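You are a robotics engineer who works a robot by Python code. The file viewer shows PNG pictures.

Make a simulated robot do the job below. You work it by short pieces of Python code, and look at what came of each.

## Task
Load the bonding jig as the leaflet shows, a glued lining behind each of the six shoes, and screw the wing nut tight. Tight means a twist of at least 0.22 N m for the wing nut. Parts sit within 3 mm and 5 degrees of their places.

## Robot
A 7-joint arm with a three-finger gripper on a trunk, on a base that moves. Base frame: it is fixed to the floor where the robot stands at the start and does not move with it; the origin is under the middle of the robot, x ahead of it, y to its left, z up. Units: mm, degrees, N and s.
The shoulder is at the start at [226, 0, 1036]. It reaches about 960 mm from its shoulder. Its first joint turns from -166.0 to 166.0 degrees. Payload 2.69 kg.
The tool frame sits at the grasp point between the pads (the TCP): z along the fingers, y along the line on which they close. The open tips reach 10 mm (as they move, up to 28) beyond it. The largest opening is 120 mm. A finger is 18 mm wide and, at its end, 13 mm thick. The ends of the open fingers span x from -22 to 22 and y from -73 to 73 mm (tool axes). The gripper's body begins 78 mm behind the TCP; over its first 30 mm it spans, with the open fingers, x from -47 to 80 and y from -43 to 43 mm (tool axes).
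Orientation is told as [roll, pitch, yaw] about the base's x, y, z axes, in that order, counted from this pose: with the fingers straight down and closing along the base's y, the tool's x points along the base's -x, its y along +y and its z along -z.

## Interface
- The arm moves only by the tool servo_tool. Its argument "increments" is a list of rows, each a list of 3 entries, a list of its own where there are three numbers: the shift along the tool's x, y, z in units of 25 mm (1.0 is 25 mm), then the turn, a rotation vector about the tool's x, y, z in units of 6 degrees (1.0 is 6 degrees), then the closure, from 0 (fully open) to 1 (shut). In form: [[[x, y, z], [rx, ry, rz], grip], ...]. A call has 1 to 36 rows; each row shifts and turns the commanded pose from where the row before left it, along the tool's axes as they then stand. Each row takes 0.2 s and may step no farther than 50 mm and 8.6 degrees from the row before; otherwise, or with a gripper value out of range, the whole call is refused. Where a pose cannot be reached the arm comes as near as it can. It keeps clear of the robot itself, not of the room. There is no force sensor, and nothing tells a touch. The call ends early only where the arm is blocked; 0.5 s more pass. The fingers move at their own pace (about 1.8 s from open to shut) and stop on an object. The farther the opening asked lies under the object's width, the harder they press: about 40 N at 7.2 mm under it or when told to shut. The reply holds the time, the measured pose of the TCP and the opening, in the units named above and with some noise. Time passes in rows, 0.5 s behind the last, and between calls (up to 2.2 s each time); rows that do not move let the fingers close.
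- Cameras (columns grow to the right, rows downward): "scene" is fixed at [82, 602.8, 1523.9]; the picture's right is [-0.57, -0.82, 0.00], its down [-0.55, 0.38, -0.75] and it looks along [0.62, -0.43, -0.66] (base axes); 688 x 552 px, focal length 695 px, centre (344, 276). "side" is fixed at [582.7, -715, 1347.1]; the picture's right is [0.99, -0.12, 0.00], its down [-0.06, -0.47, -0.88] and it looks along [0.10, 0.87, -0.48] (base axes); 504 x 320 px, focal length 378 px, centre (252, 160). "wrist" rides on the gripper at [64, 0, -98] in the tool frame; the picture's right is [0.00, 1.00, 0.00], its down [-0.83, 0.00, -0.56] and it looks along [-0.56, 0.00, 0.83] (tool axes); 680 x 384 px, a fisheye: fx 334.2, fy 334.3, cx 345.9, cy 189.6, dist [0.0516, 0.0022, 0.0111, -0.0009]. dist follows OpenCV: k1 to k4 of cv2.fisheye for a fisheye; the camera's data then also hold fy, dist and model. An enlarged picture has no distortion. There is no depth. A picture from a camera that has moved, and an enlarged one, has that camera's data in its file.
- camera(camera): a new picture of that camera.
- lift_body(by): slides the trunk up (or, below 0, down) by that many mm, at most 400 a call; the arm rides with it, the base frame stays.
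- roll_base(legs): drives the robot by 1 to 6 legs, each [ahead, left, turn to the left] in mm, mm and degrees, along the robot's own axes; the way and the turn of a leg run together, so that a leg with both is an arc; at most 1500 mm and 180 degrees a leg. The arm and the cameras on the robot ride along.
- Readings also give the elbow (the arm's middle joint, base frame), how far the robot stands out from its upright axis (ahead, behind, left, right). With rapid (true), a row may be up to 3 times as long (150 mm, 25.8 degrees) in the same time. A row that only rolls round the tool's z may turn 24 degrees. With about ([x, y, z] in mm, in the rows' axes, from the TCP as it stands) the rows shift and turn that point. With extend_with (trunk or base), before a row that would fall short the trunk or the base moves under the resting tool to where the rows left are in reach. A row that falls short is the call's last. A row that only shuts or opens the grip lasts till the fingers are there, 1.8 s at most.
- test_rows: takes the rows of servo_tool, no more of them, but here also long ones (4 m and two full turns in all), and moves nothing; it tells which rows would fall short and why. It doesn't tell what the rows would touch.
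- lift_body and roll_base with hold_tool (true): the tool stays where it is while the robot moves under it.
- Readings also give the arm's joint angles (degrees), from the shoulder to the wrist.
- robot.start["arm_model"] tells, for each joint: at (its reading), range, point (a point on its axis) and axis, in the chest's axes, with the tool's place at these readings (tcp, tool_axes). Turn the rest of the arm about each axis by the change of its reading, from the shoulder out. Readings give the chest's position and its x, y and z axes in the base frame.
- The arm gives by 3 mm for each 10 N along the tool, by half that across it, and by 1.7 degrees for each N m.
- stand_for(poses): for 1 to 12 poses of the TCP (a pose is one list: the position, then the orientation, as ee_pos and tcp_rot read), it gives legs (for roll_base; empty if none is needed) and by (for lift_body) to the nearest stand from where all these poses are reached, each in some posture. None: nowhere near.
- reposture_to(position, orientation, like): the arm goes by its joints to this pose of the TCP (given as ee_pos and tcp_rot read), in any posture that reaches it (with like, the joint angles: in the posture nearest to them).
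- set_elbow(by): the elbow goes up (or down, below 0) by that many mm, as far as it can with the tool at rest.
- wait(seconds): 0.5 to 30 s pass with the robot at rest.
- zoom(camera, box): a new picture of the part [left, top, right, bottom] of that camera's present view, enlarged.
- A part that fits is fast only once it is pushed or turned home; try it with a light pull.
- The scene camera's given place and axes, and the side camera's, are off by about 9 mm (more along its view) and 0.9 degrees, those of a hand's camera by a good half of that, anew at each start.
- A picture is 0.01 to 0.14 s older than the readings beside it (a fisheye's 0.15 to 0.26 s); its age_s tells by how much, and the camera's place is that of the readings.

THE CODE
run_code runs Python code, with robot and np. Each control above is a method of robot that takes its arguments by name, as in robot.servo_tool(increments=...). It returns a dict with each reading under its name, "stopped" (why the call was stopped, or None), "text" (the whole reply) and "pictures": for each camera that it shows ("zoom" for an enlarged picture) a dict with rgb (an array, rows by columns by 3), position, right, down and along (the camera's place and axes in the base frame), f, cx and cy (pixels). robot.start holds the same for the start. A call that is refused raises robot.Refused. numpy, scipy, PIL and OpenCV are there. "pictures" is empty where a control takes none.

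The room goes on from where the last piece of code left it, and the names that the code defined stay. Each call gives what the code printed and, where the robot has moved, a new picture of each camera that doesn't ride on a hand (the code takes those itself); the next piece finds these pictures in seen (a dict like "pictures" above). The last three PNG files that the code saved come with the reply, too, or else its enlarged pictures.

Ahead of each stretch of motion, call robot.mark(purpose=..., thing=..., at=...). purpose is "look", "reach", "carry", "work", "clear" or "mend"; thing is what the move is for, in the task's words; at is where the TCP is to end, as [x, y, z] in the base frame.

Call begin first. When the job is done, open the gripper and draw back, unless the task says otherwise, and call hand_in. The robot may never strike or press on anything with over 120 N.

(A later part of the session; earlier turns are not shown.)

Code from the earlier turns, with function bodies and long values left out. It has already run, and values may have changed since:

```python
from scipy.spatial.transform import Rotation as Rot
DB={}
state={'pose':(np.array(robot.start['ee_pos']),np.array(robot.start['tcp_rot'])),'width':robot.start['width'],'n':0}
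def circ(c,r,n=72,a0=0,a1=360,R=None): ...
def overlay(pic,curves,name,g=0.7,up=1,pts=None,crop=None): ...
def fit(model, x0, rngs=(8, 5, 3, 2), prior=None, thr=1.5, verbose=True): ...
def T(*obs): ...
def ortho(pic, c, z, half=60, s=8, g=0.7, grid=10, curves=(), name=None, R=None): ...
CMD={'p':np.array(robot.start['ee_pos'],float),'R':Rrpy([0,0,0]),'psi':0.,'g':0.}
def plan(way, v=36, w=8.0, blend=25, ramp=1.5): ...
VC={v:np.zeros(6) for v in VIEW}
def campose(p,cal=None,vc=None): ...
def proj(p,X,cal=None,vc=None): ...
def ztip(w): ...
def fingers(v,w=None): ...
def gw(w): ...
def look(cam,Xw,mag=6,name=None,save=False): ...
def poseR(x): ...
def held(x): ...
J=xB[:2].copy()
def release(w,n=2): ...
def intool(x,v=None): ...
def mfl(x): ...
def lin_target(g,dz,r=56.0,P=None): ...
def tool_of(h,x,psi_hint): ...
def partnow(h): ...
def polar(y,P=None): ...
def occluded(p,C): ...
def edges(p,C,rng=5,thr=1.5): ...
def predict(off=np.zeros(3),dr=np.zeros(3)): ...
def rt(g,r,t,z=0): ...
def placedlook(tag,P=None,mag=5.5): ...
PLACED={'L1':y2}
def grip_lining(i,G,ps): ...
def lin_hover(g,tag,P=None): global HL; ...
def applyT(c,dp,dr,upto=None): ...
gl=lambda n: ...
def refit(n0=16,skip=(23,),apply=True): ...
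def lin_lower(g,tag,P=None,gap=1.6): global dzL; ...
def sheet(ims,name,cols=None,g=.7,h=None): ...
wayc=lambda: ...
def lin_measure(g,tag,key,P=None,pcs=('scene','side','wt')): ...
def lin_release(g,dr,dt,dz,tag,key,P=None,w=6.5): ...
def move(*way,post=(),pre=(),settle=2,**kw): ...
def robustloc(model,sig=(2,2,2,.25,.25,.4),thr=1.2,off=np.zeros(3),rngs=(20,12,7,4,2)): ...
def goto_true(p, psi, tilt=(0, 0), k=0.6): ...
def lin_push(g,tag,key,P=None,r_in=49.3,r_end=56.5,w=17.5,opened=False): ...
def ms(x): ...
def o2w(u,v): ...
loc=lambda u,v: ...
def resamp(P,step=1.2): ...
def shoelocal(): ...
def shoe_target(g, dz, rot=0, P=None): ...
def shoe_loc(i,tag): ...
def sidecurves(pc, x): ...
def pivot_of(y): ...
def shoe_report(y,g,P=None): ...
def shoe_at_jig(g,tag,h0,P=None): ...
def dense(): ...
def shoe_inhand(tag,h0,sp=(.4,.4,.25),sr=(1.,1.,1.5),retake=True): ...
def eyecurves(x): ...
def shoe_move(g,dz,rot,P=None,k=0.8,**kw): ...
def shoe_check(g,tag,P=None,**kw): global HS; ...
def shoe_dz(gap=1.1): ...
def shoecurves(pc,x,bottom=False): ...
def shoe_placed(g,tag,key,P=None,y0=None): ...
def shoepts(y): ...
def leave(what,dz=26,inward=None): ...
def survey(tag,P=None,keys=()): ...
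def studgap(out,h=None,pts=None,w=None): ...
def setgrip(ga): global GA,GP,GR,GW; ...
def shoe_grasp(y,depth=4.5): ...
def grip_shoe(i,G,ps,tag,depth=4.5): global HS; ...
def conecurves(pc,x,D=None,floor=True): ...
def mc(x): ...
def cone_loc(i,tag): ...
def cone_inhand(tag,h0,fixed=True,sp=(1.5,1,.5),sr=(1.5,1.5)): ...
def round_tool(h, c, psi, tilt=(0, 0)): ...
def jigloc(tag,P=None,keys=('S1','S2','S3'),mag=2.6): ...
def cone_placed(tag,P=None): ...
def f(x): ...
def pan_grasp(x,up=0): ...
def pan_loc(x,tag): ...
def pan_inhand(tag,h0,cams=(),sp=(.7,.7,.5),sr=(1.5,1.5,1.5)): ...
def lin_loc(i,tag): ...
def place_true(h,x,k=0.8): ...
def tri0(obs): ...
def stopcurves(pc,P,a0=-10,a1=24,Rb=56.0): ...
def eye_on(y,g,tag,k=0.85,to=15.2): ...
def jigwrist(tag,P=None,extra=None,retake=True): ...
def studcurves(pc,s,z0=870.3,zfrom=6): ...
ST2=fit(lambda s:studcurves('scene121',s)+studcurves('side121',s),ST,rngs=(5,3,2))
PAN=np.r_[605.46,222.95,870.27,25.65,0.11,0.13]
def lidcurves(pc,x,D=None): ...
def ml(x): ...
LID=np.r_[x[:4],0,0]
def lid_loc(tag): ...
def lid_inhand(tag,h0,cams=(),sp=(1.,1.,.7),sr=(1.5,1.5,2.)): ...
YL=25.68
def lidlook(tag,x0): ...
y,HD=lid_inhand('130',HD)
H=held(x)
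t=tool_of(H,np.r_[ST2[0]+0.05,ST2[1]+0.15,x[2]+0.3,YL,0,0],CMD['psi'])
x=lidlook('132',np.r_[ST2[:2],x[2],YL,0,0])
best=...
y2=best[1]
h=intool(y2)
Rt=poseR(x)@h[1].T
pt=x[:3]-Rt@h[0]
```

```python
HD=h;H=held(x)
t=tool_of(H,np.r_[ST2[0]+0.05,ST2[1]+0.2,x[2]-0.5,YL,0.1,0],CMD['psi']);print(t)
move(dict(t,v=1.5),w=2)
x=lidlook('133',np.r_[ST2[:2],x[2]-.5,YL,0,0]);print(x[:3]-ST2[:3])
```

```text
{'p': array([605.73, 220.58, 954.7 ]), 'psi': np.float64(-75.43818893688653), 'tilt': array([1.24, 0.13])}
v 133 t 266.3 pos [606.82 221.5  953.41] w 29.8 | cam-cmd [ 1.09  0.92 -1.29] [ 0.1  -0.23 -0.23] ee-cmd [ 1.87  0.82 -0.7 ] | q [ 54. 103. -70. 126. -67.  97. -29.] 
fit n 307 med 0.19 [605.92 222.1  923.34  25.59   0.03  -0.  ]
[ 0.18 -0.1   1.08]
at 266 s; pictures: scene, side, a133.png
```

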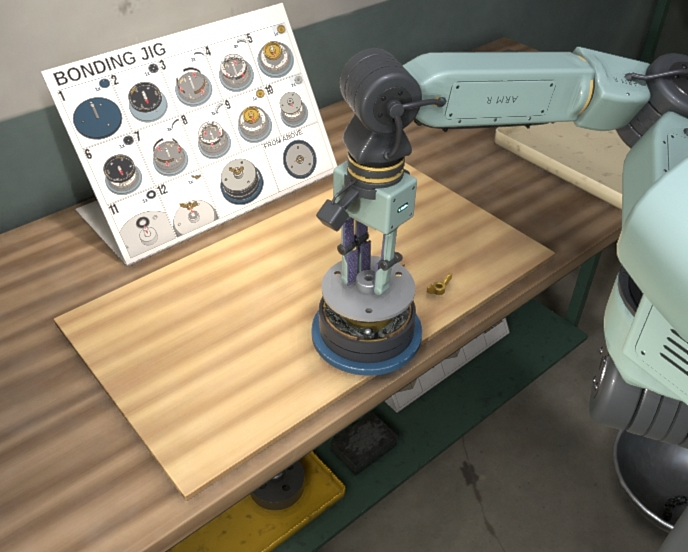

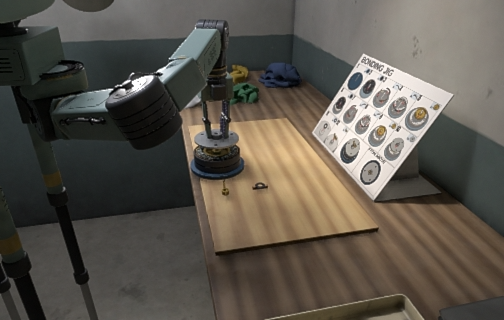

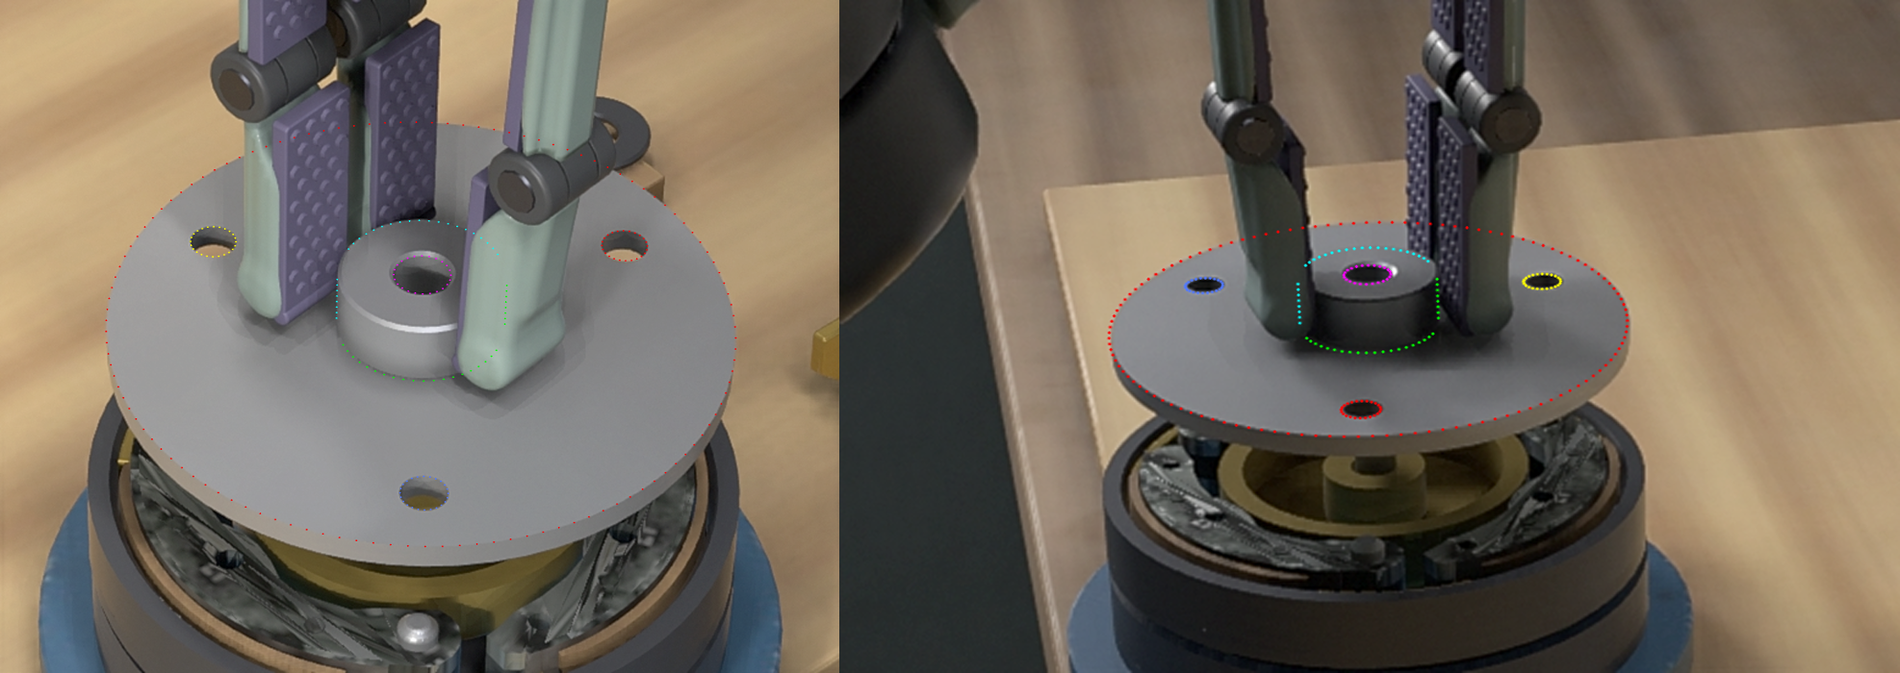

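```python
move(dict(dp=[-0.1,0.15,-9],v=2.5))
x=lidlook('134',x+[0,0,-9,0,0,0]);print(x[:3]-ST2[:3])
```

```text
v 134 t 268.0 pos [605.89 221.64 943.84] w 29.8 | cam-cmd [ 0.26  0.91 -1.86] [ 0.05 -0.16 -0.14] ee-cmd [ 0.67  0.67 -0.7 ] | q [ 54. 102. -71. 127. -68.  96. -28.] 
fit n 314 med 0.22 [605.78 221.74 914.3   25.54   0.04  -0.05]
[ 0.04 -0.46 -7.96]
at 268 s; pictures: scene, side, a134.png
```

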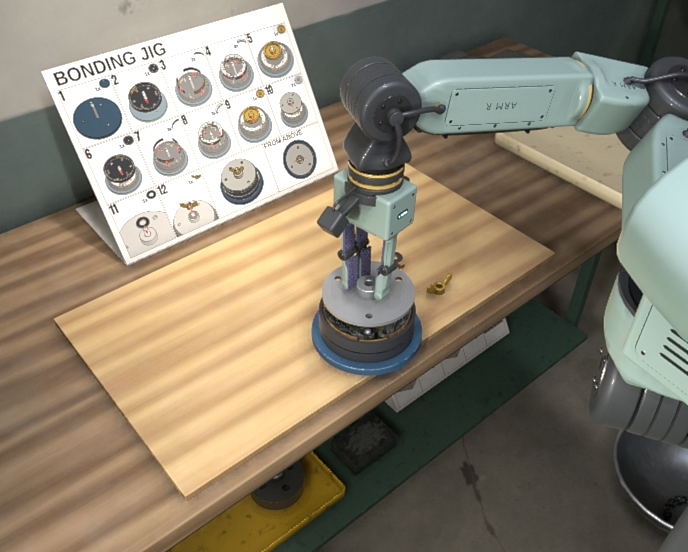

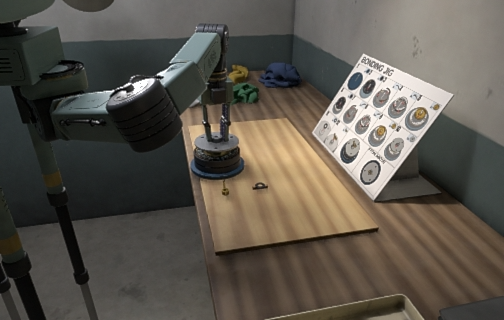

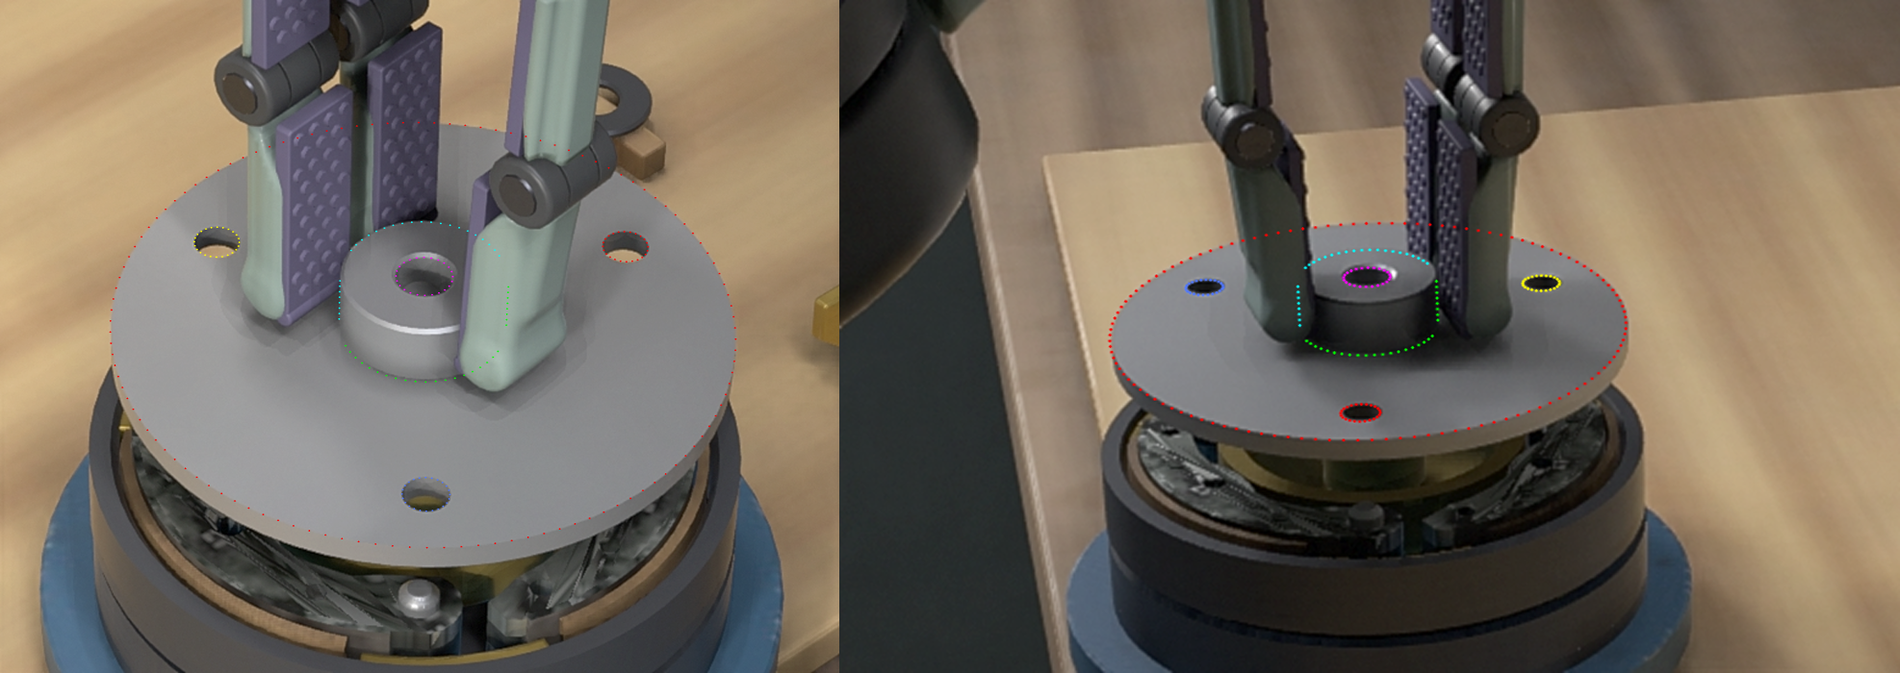

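```python
move(dict(dp=[-0.1,0.7,895.0-x[2]],psi=CMD['psi']+0.1,v=5))
x=lidlook('135',np.r_[605.6,222.5,895,YL,0,0]);print(x-np.r_[PAN[:4],0,0])
```

```text
v 135 t 269.7 pos [606.49 220.46 925.26] w 29.8 | cam-cmd [ 0.96 -0.98 -1.14] [-0.1  -0.05  0.03] ee-cmd [-0.23 -0.83 -0.5 ] | q [ 54. 101. -74. 128. -71.  95. -28.] 
fit n 308 med 0.17 [605.03 222.51 894.57  25.54  -0.07   0.16]
[-0.43 -0.44 24.3  -0.11 -0.07  0.16]
at 270 s; pictures: scene, side, a135.png
```

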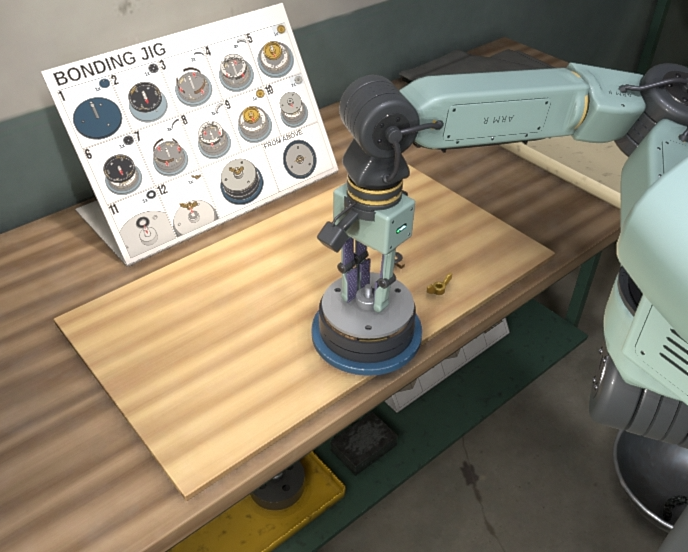

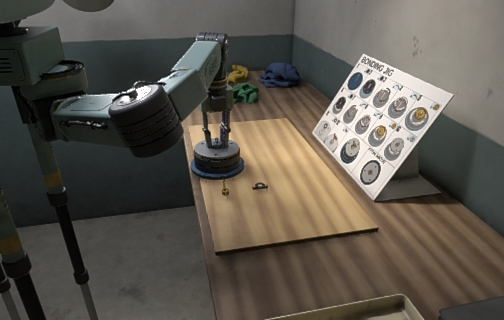

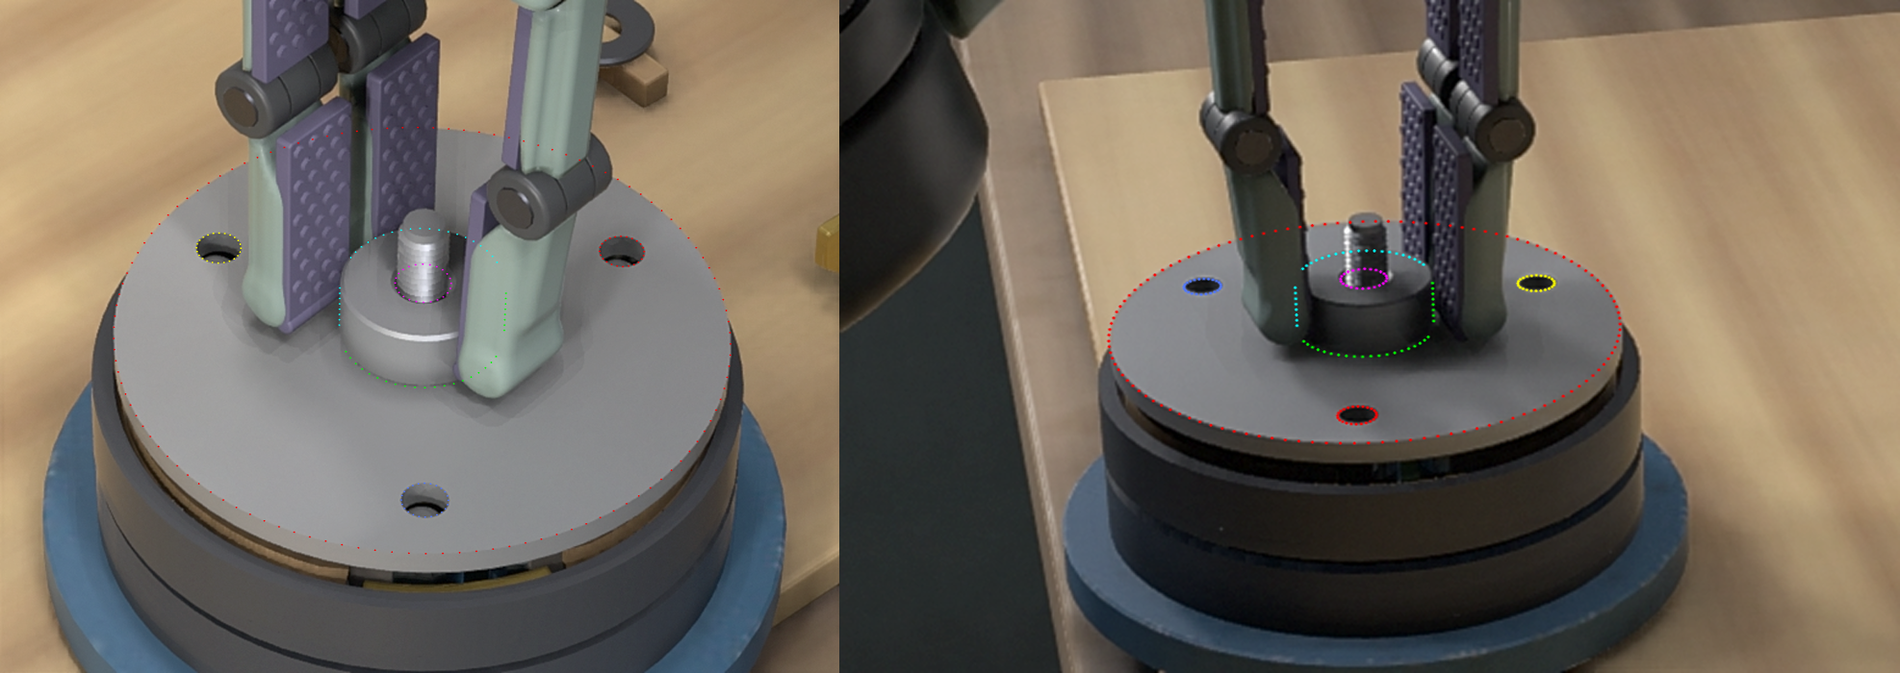

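```python
move(dict(dp=[0.4,0.25,-1],psi=CMD['psi']+0.1,v=1.2,b=.3),dict(dp=[0,0,-3.8],v=1.6))
x=lidlook('136',np.r_[605.5,222.7,890.3,YL,0,0]);print(x-np.r_[PAN[:4],0,0])
```

```text
v 136 t 271.2 pos [605.09 222.15 921.45] w 29.8 | cam-cmd [-0.84  0.46 -0.15] [ 0.13 -0.13 -0.1 ] ee-cmd [-0.43 -0.38  1.2 ] | q [ 54. 101. -74. 128. -71.  94. -28.] 
fit n 308 med 0.18 [605.25 222.77 891.59  25.55   0.15   0.05]
[-0.21 -0.18 21.32 -0.1   0.15  0.05]
at 271 s; pictures: scene, side, a136.png
```

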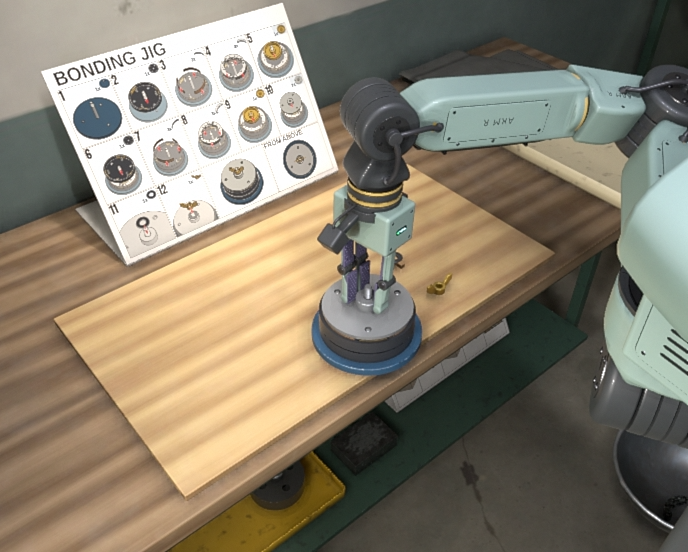

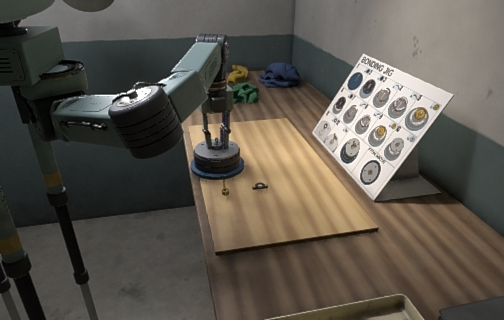

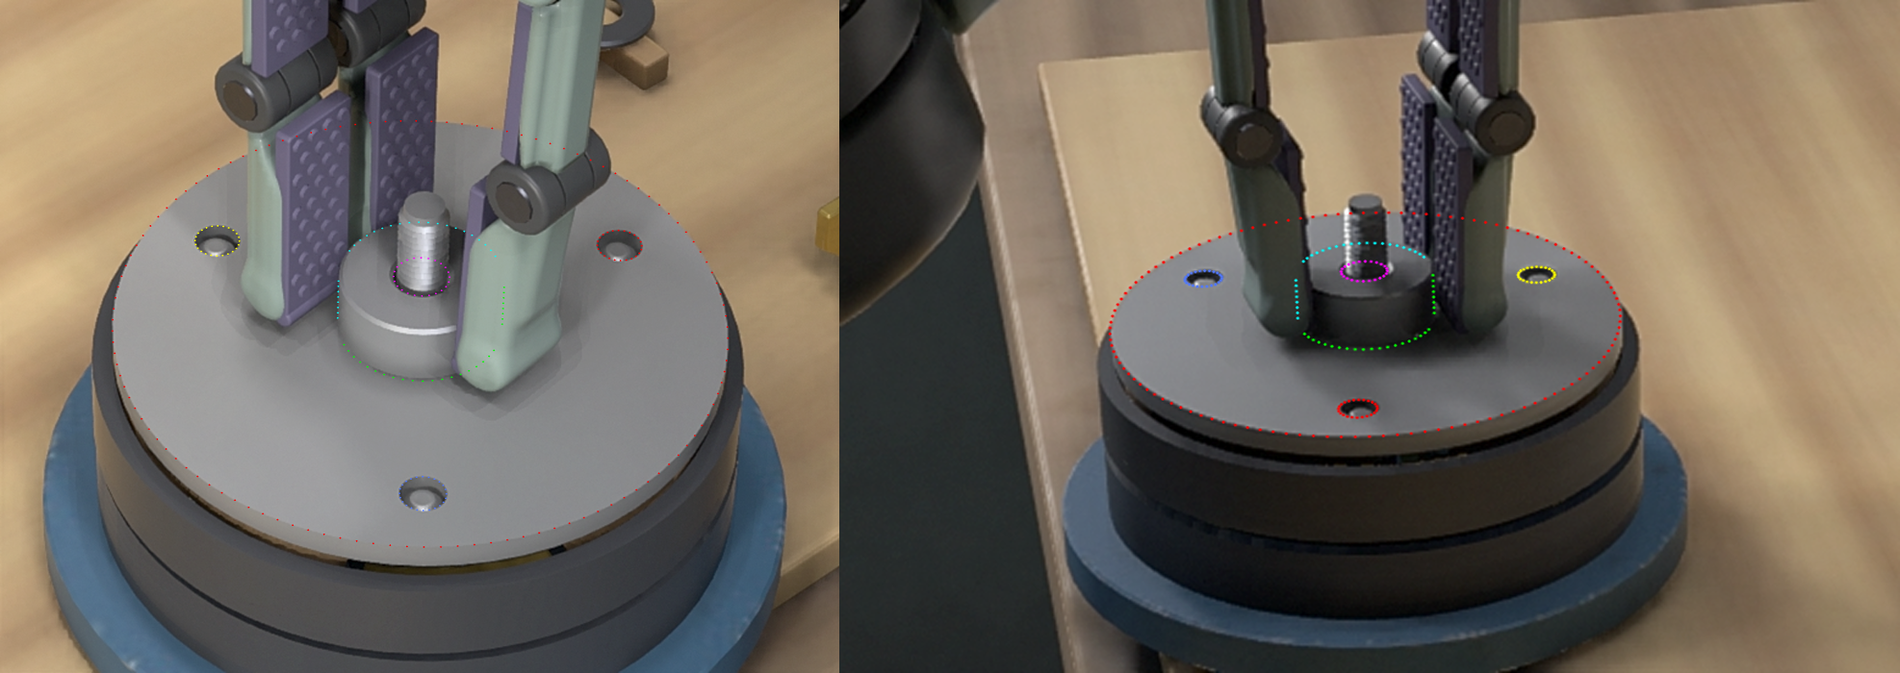

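```python
robot.mark(purpose='clear',thing='lid',at=list(map(float,CMD['p'])))
release(40)
x=lidlook('137',x);print(x-np.r_[PAN[:4],0,0]);PLACED['LID']=x
def rim(pc,x,th):
    o=campose(DB[pc])[0];a=np.degrees(np.arctan2(*(o-x[:3])[[1,0]]));return (pc,circ(x[:3]-[0,0,th],60.1,40,a-50,a+50))
fit(lambda t:[rim('sc_lid',LID,t[0]),rim('d126_lid',LID,t[0])],[4.5],rngs=(4,3,2))
sheet(['s70_wash','d70_wash','w94_wash','s70_nut','d70_nut','w70_nut'],'c137.png',cols=3,h=552)
```

```text
v 137 t 272.2 pos [606.53 222.71 921.97] w 40.6 | cam-cmd [0.6  1.03 0.37] [ 0.04 -0.24 -0.06] ee-cmd [ 0.97 -0.18  0.1 ] | q [ 54. 101. -74. 128. -71.  94. -28.] 
fit n 279 med 0.19 [605.26 222.81 891.58  25.57   0.19  -0.  ]
[-0.2  -0.14 21.31 -0.08  0.19 -0.  ]
fit n 56 med 0.19 [4.93]
at 272 s; pictures: scene, side, a137.png, c137.png
```

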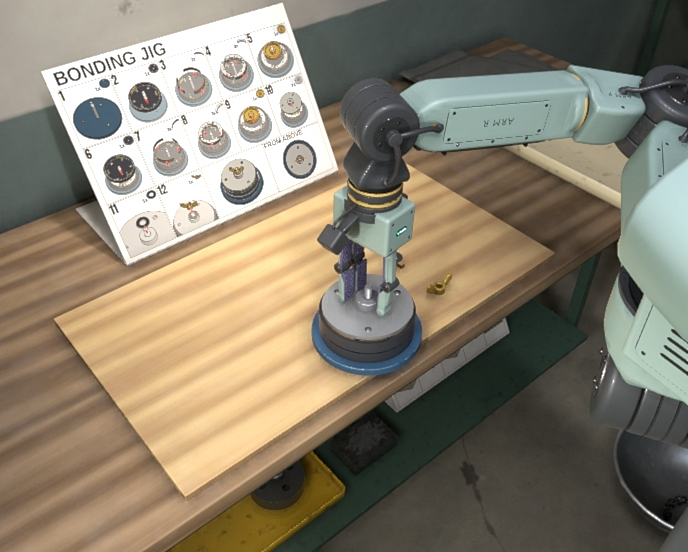

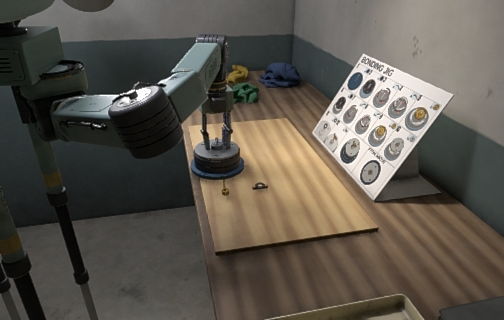

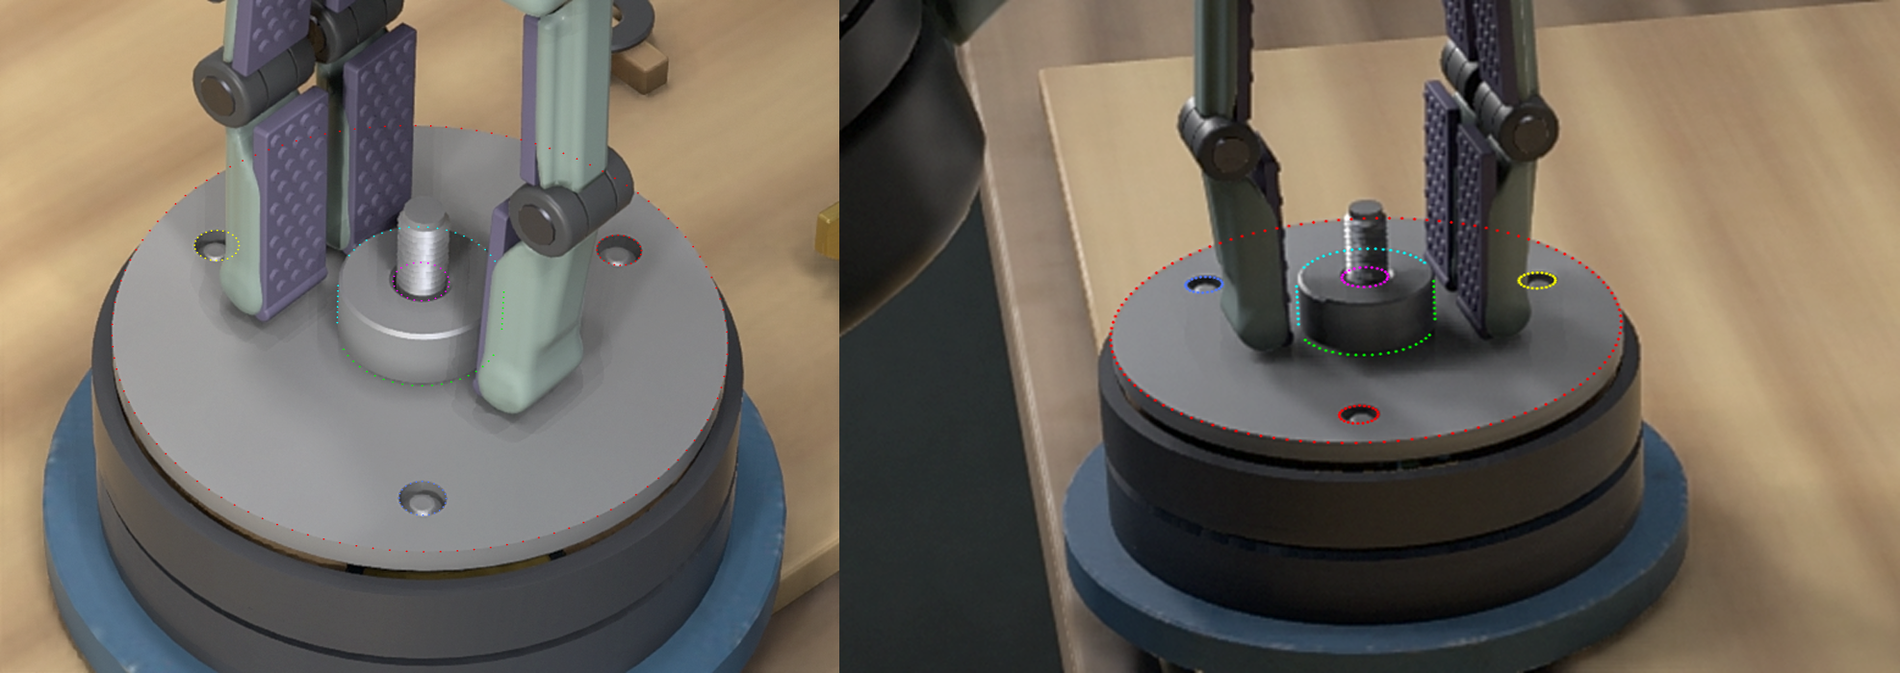

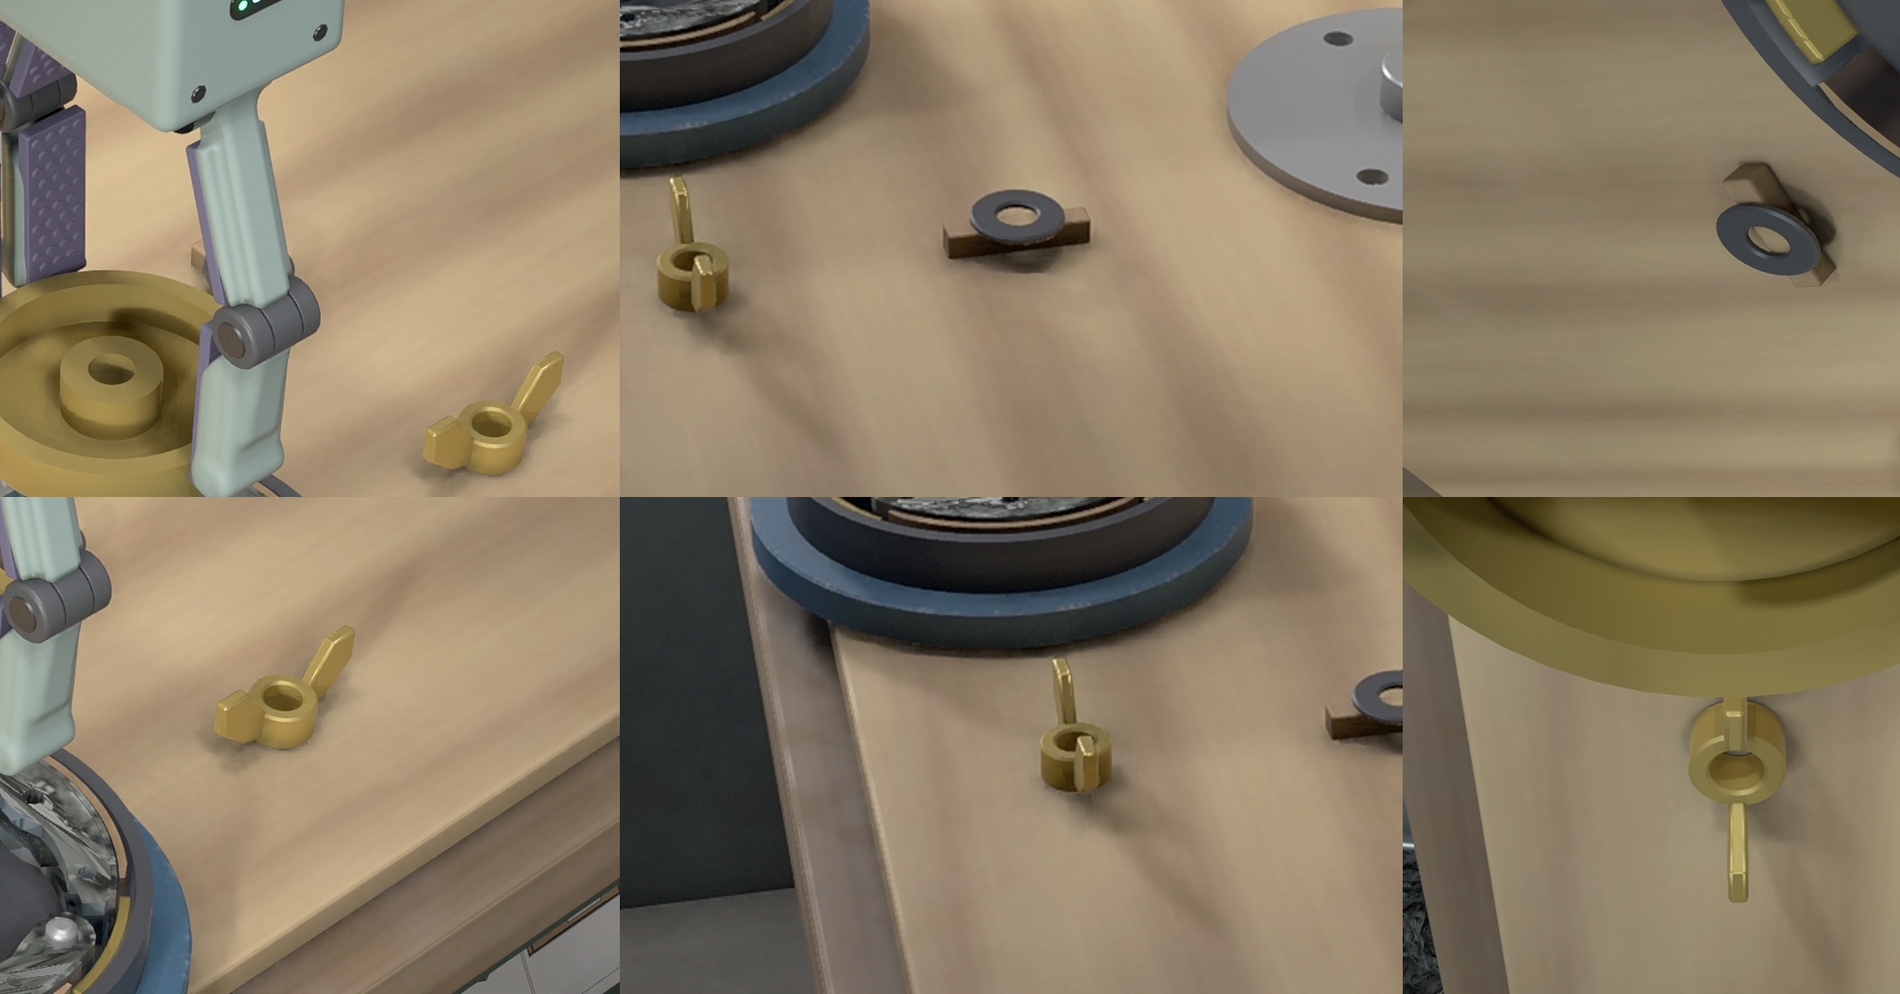

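```python
for k in ('d70_wash','w94_wash','scene110','s70_nut','d70_nut','w70_nut'): print(k,DB[k]['rgb'].shape)
sd=DB['d70_wash']['rgb'].shape[0]/497;sw=DB['w94_wash']['rgb'].shape[0]/497;ss=DB['scene110']['rgb'].shape[0]/673
w0=T(('d70_wash',(1016-620)*sd,214*sd),('w94_wash',(1768-1403)*sw,240*sw),('scene110',707*ss,188*ss));print(w0)
WD=dict(Ro=12.,Ri=5.3,t=2.)
def washcurves(pc,x,D=None):
    D=D or WD;R=poseR(x);c=np.array(x[:3]);o=campose(DB[pc])[0];d=R.T@(o-c);a=np.degrees(np.arctan2(d[1],d[0]))
    return [(pc,C) for C in (circ(c,D['Ro'],24,a+100,a+260,R=R),circ(c-R[:,2]*D['t'],D['Ro'],20,a-70,a+70,R=R),circ(c,D['Ri'],12,a-70,a+70,R=R),circ(c-R[:,2]*D['t'],D['Ri'],8,a+140,a+220,R=R))]
pcs=['d70_wash','w94_wash','scene110','scene111']
w0=np.array(w0[0] if isinstance(w0,tuple) else w0)[:3]
x=fit(lambda x:sum([washcurves(pc,[*x[:3],0,0,0],dict(Ro=x[3],Ri=x[4],t=x[5])) for pc in pcs],[]),[*w0,12,5.3,1.8],rngs=(6,4,2))
WD.update(Ro=x[3],Ri=x[4],t=x[5]);WSH=np.r_[x[:3],0,0,0]
ims=[]
for pc in pcs[:3]:
    u,v=proj(DB[pc],WSH[:3]).astype(int);r=75;ims.append(overlay(pc,[C for q,C in washcurves(pc,WSH)],None,up=4,crop=(max(u-r,0),max(v-r,0),u+r,v+r)))
ims+=[ortho(pc,WSH[:2],WSH[2]-WD['t'],half=30,s=10) for pc in pcs[:3]]
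sheet(ims,'c137.png',cols=3,h=600)
```

```text
d70_wash (320, 504, 3)
w94_wash (680, 680, 3)
scene110 (552, 688, 3)
s70_nut (552, 688, 3)
d70_nut (320, 504, 3)
w70_nut (680, 680, 3)
(array([708.75,  98.64, 842.11]), [np.float64(0.119886670125739), np.float64(0.5266623915219639), np.float64(0.4140275026227221)])
fit n 165 med 0.21 [708.7   98.65 842.04  12.86   5.71   1.39]
at 272 s; pictures: c137.png
```

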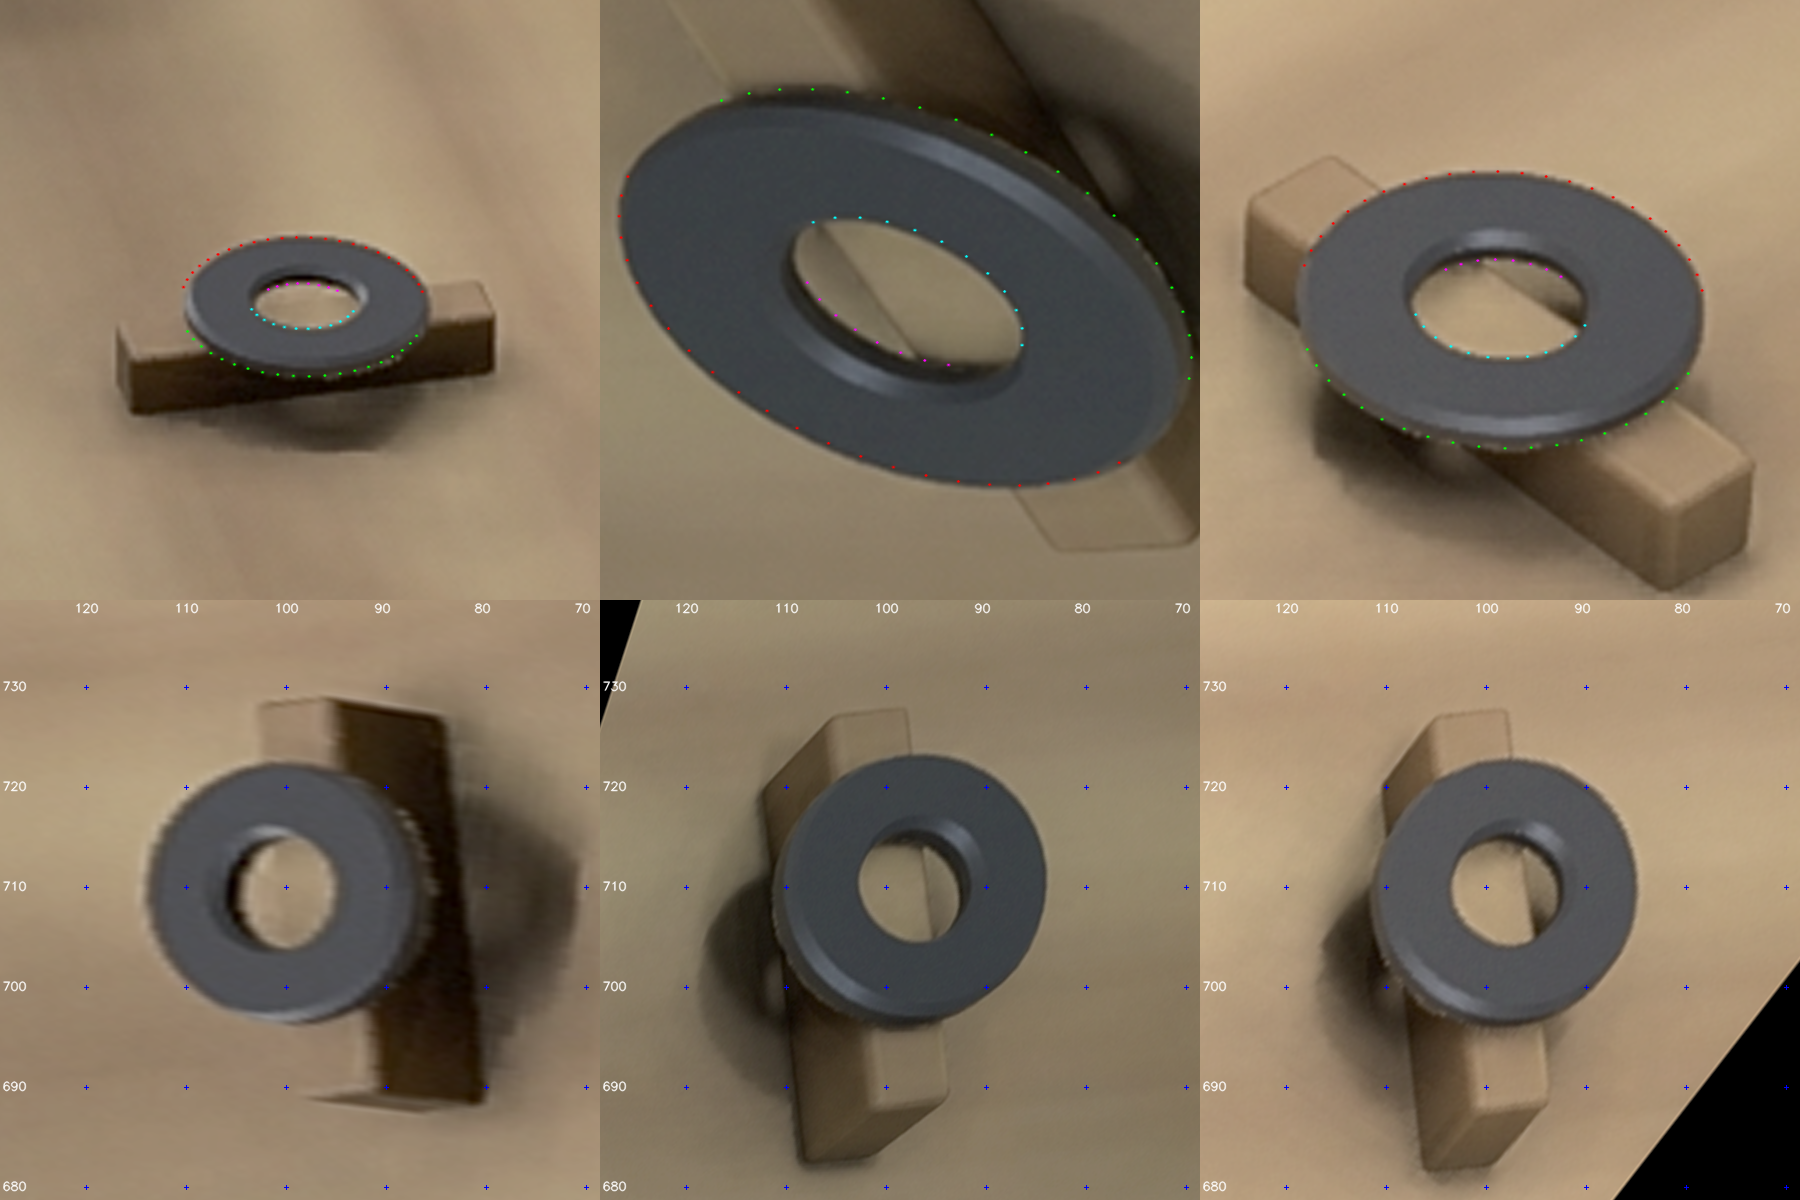

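```python
G=WSH[:3]+[0,0,0.3+ztip(26)-4.6];ps=6
way=[dict(dp=[0,0,24],v=13,b=5),dict(dp=[3,-3,16],v=18,b=10),dict(p=[690,125,955],psi=-15,g=gw(38),b=30),dict(p=G+[0,0,42],psi=ps,tilt=(0,0),b=16),dict(p=G+[0,0,6],v=14)]
out=plan(way);print(len(out),studgap(out));assert studgap(out)>8
print(np.array([k[:4] for k,_ in out]).round(0))
robot.mark(purpose='reach',thing='washer',at=list(map(float,G)))
move(*way,check=True)
def wash_loc(tag):
    look('wrist',WSH[:3],6,'ww'+tag)
    p,R=robustloc(lambda:washcurves('ww'+tag,WSH),sig=(2,2,.7,.05,.05,.05),thr=1.2,rngs=(30,20,12,7,4,2))
    look('scene',WSH[:3]+[0,0,8],6,'scene'+tag);look('side',WSH[:3]+[0,0,8],6,'side'+tag)
    sheet([overlay(pc,[C for q,C in washcurves(pc,WSH)]+fingers(state['n'],state['width']),None,g=.8) for pc in ('ww'+tag,'scene'+tag,'side'+tag)],f'b{tag}.png',h=600);return p,R
p,R=wash_loc('138');print(p-G)
```

```text
17 14.16877244684018
[[606. 222. 926. -75.]
 [606. 222. 938. -75.]
 [607. 220. 952. -75.]
 [616. 211. 961. -70.]
 [626. 199. 960. -62.]
 [637. 187. 959. -55.]
 [647. 174. 958. -47.]
 [658. 162. 958. -39.]
 [668. 150. 957. -31.]
 [678. 138. 955. -23.]
 [688. 127. 949. -16.]
 [696. 116. 938.  -8.]
 [703. 106. 921.  -0.]
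 [708.  99. 902.   5.]
 [709.  99. 888.   6.]
 [709.  99. 876.   6.]
 [709.  99. 872.   6.]]
v 138 t 276.1 pos [707.32  97.55 870.02] w 37.7 | cam-cmd [-1.38 -1.11 -1.6 ] [ 0.03  0.26 -0.09] ee-cmd [-0.7   0.05 -1.12] | q [  62.   93.  -82.  112.  -84.   96. -135.] 
loc n 23 med 0.25 true-cam [ 0.66  0.97  0.67  0.   -0.    0.  ] true-cmd [-0.73 -0.14 -0.93] [ 0.03  0.25 -0.09]
[-0.73 -0.14  5.07]
at 276 s; pictures: scene, side, b138.png
```

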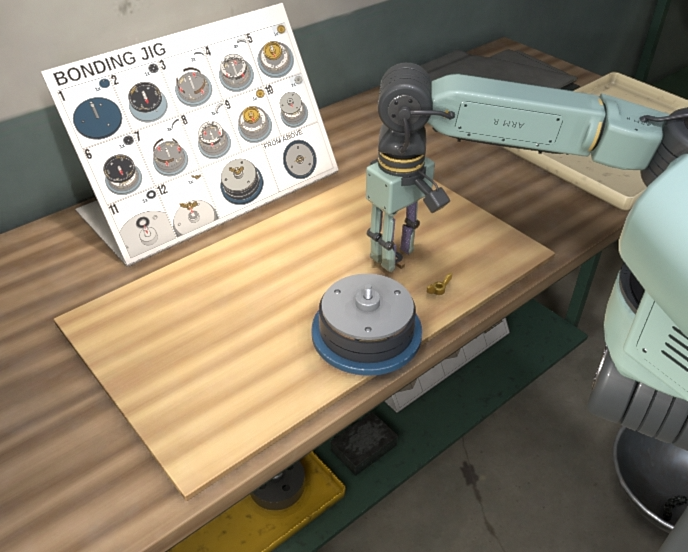

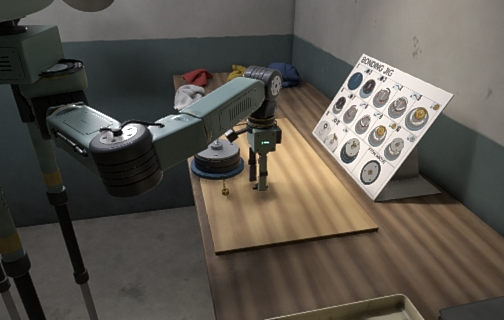

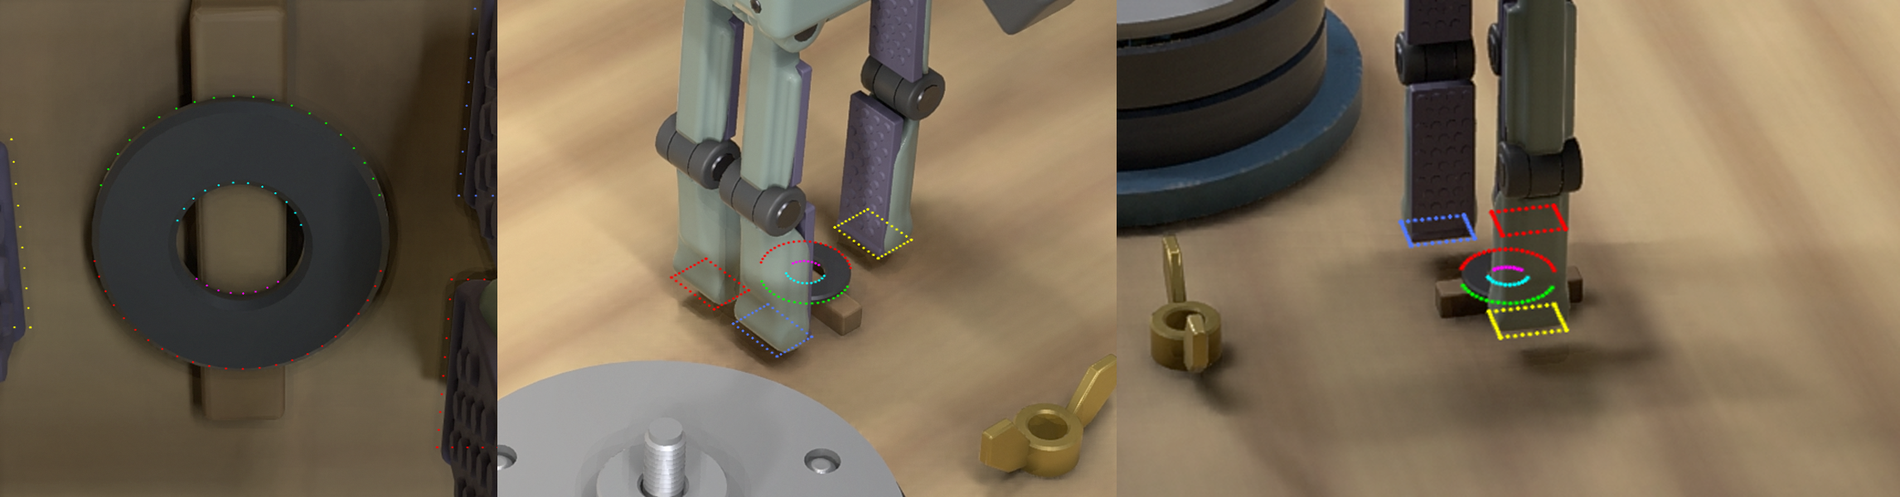

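```python
look('scene',[*J,905],6,'s138_j');look('side',[*J,905],6,'d138_j')
move(goto_true(G,ps,k=0.7),v=4)
p,R=wash_loc('139');print(p-G)
assert np.abs((p-G)[:2]).max()<1.6 and -2<(p-G)[2]<1.0
h=intool(WSH);HW=(h[0]*[1,0,1],h[1])
move(pre=[gw(19)]*2);print(state['width']);assert 22<state['width']<27
VC[state['n']]=VC[139].copy()
def wash_inhand(tag,h0,cams=(),sp=(1.,1.,.6),sr=(3,3)):
    y=partnow(h0);v=state['n'];pcs=['ww'+tag];look('wrist',y[:3],6,'ww'+tag)
    for c in cams: look(c,y[:3]-[0,0,3],6,c+tag);pcs.append(c+tag)
    full=lambda z:np.r_[z[:3],y[3],z[3:]]
    def pri(z):
        h=intool(full(z),v);return np.r_[(h[0]-h0[0])/sp,np.degrees(Rot.from_matrix(h[1]@h0[1].T).as_rotvec())[:2]/sr]
    z=fit(lambda z:sum([washcurves(pc,full(z)) for pc in pcs],[]),y[[0,1,2,4,5]],rngs=(20,12,6,3,2),prior=pri,thr=1.2)
    y=full(z);h=intool(y,v);print('in tool',h[0],'axis',np.degrees(h[1][:2,2]))
    sheet([overlay(pc,[C for q,C in washcurves(pc,y)],None,g=.7) for pc in pcs],f'a{tag}.png',h=650);return y,h
y,HW=wash_inhand('140',HW,cams=('scene','side'));print(y-WSH)
```

```text
v 139 t 277.2 pos [710.24  99.1  864.95] w 37.7 | cam-cmd [ 1.03  0.35 -1.33] [0.1  0.41 0.01] ee-cmd [-0.11  0.55 -1.88] | q [  62.   93.  -82.  112.  -84.   96. -135.] 
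loc n 25 med 0.29 true-cam [-0.59 -0.34  0.02  0.    0.   -0.  ] true-cmd [ 0.44  0.01 -1.31] [0.1  0.41 0.01]
[ 0.94  0.11 -0.66]
v 140 t 278.4 pos [711.04  98.03 864.76] w 24.5 | cam-cmd [ 1.83 -0.72 -1.52] [-0.22  0.01 -0.1 ] ee-cmd [-0.21  0.65 -1.88] | q [  62.   93.  -82.  113.  -85.   96. -135.] 
24.5
fit n 46 med 0.34 [709.09  98.35 842.94  -2.21   1.51]
in tool [ 1.33  0.89 21.83] axis [-1.87  1.78]
[ 0.39 -0.3   0.9  -0.11 -2.21  1.51]
at 278 s; pictures: scene, side, b139.png, a140.png
```

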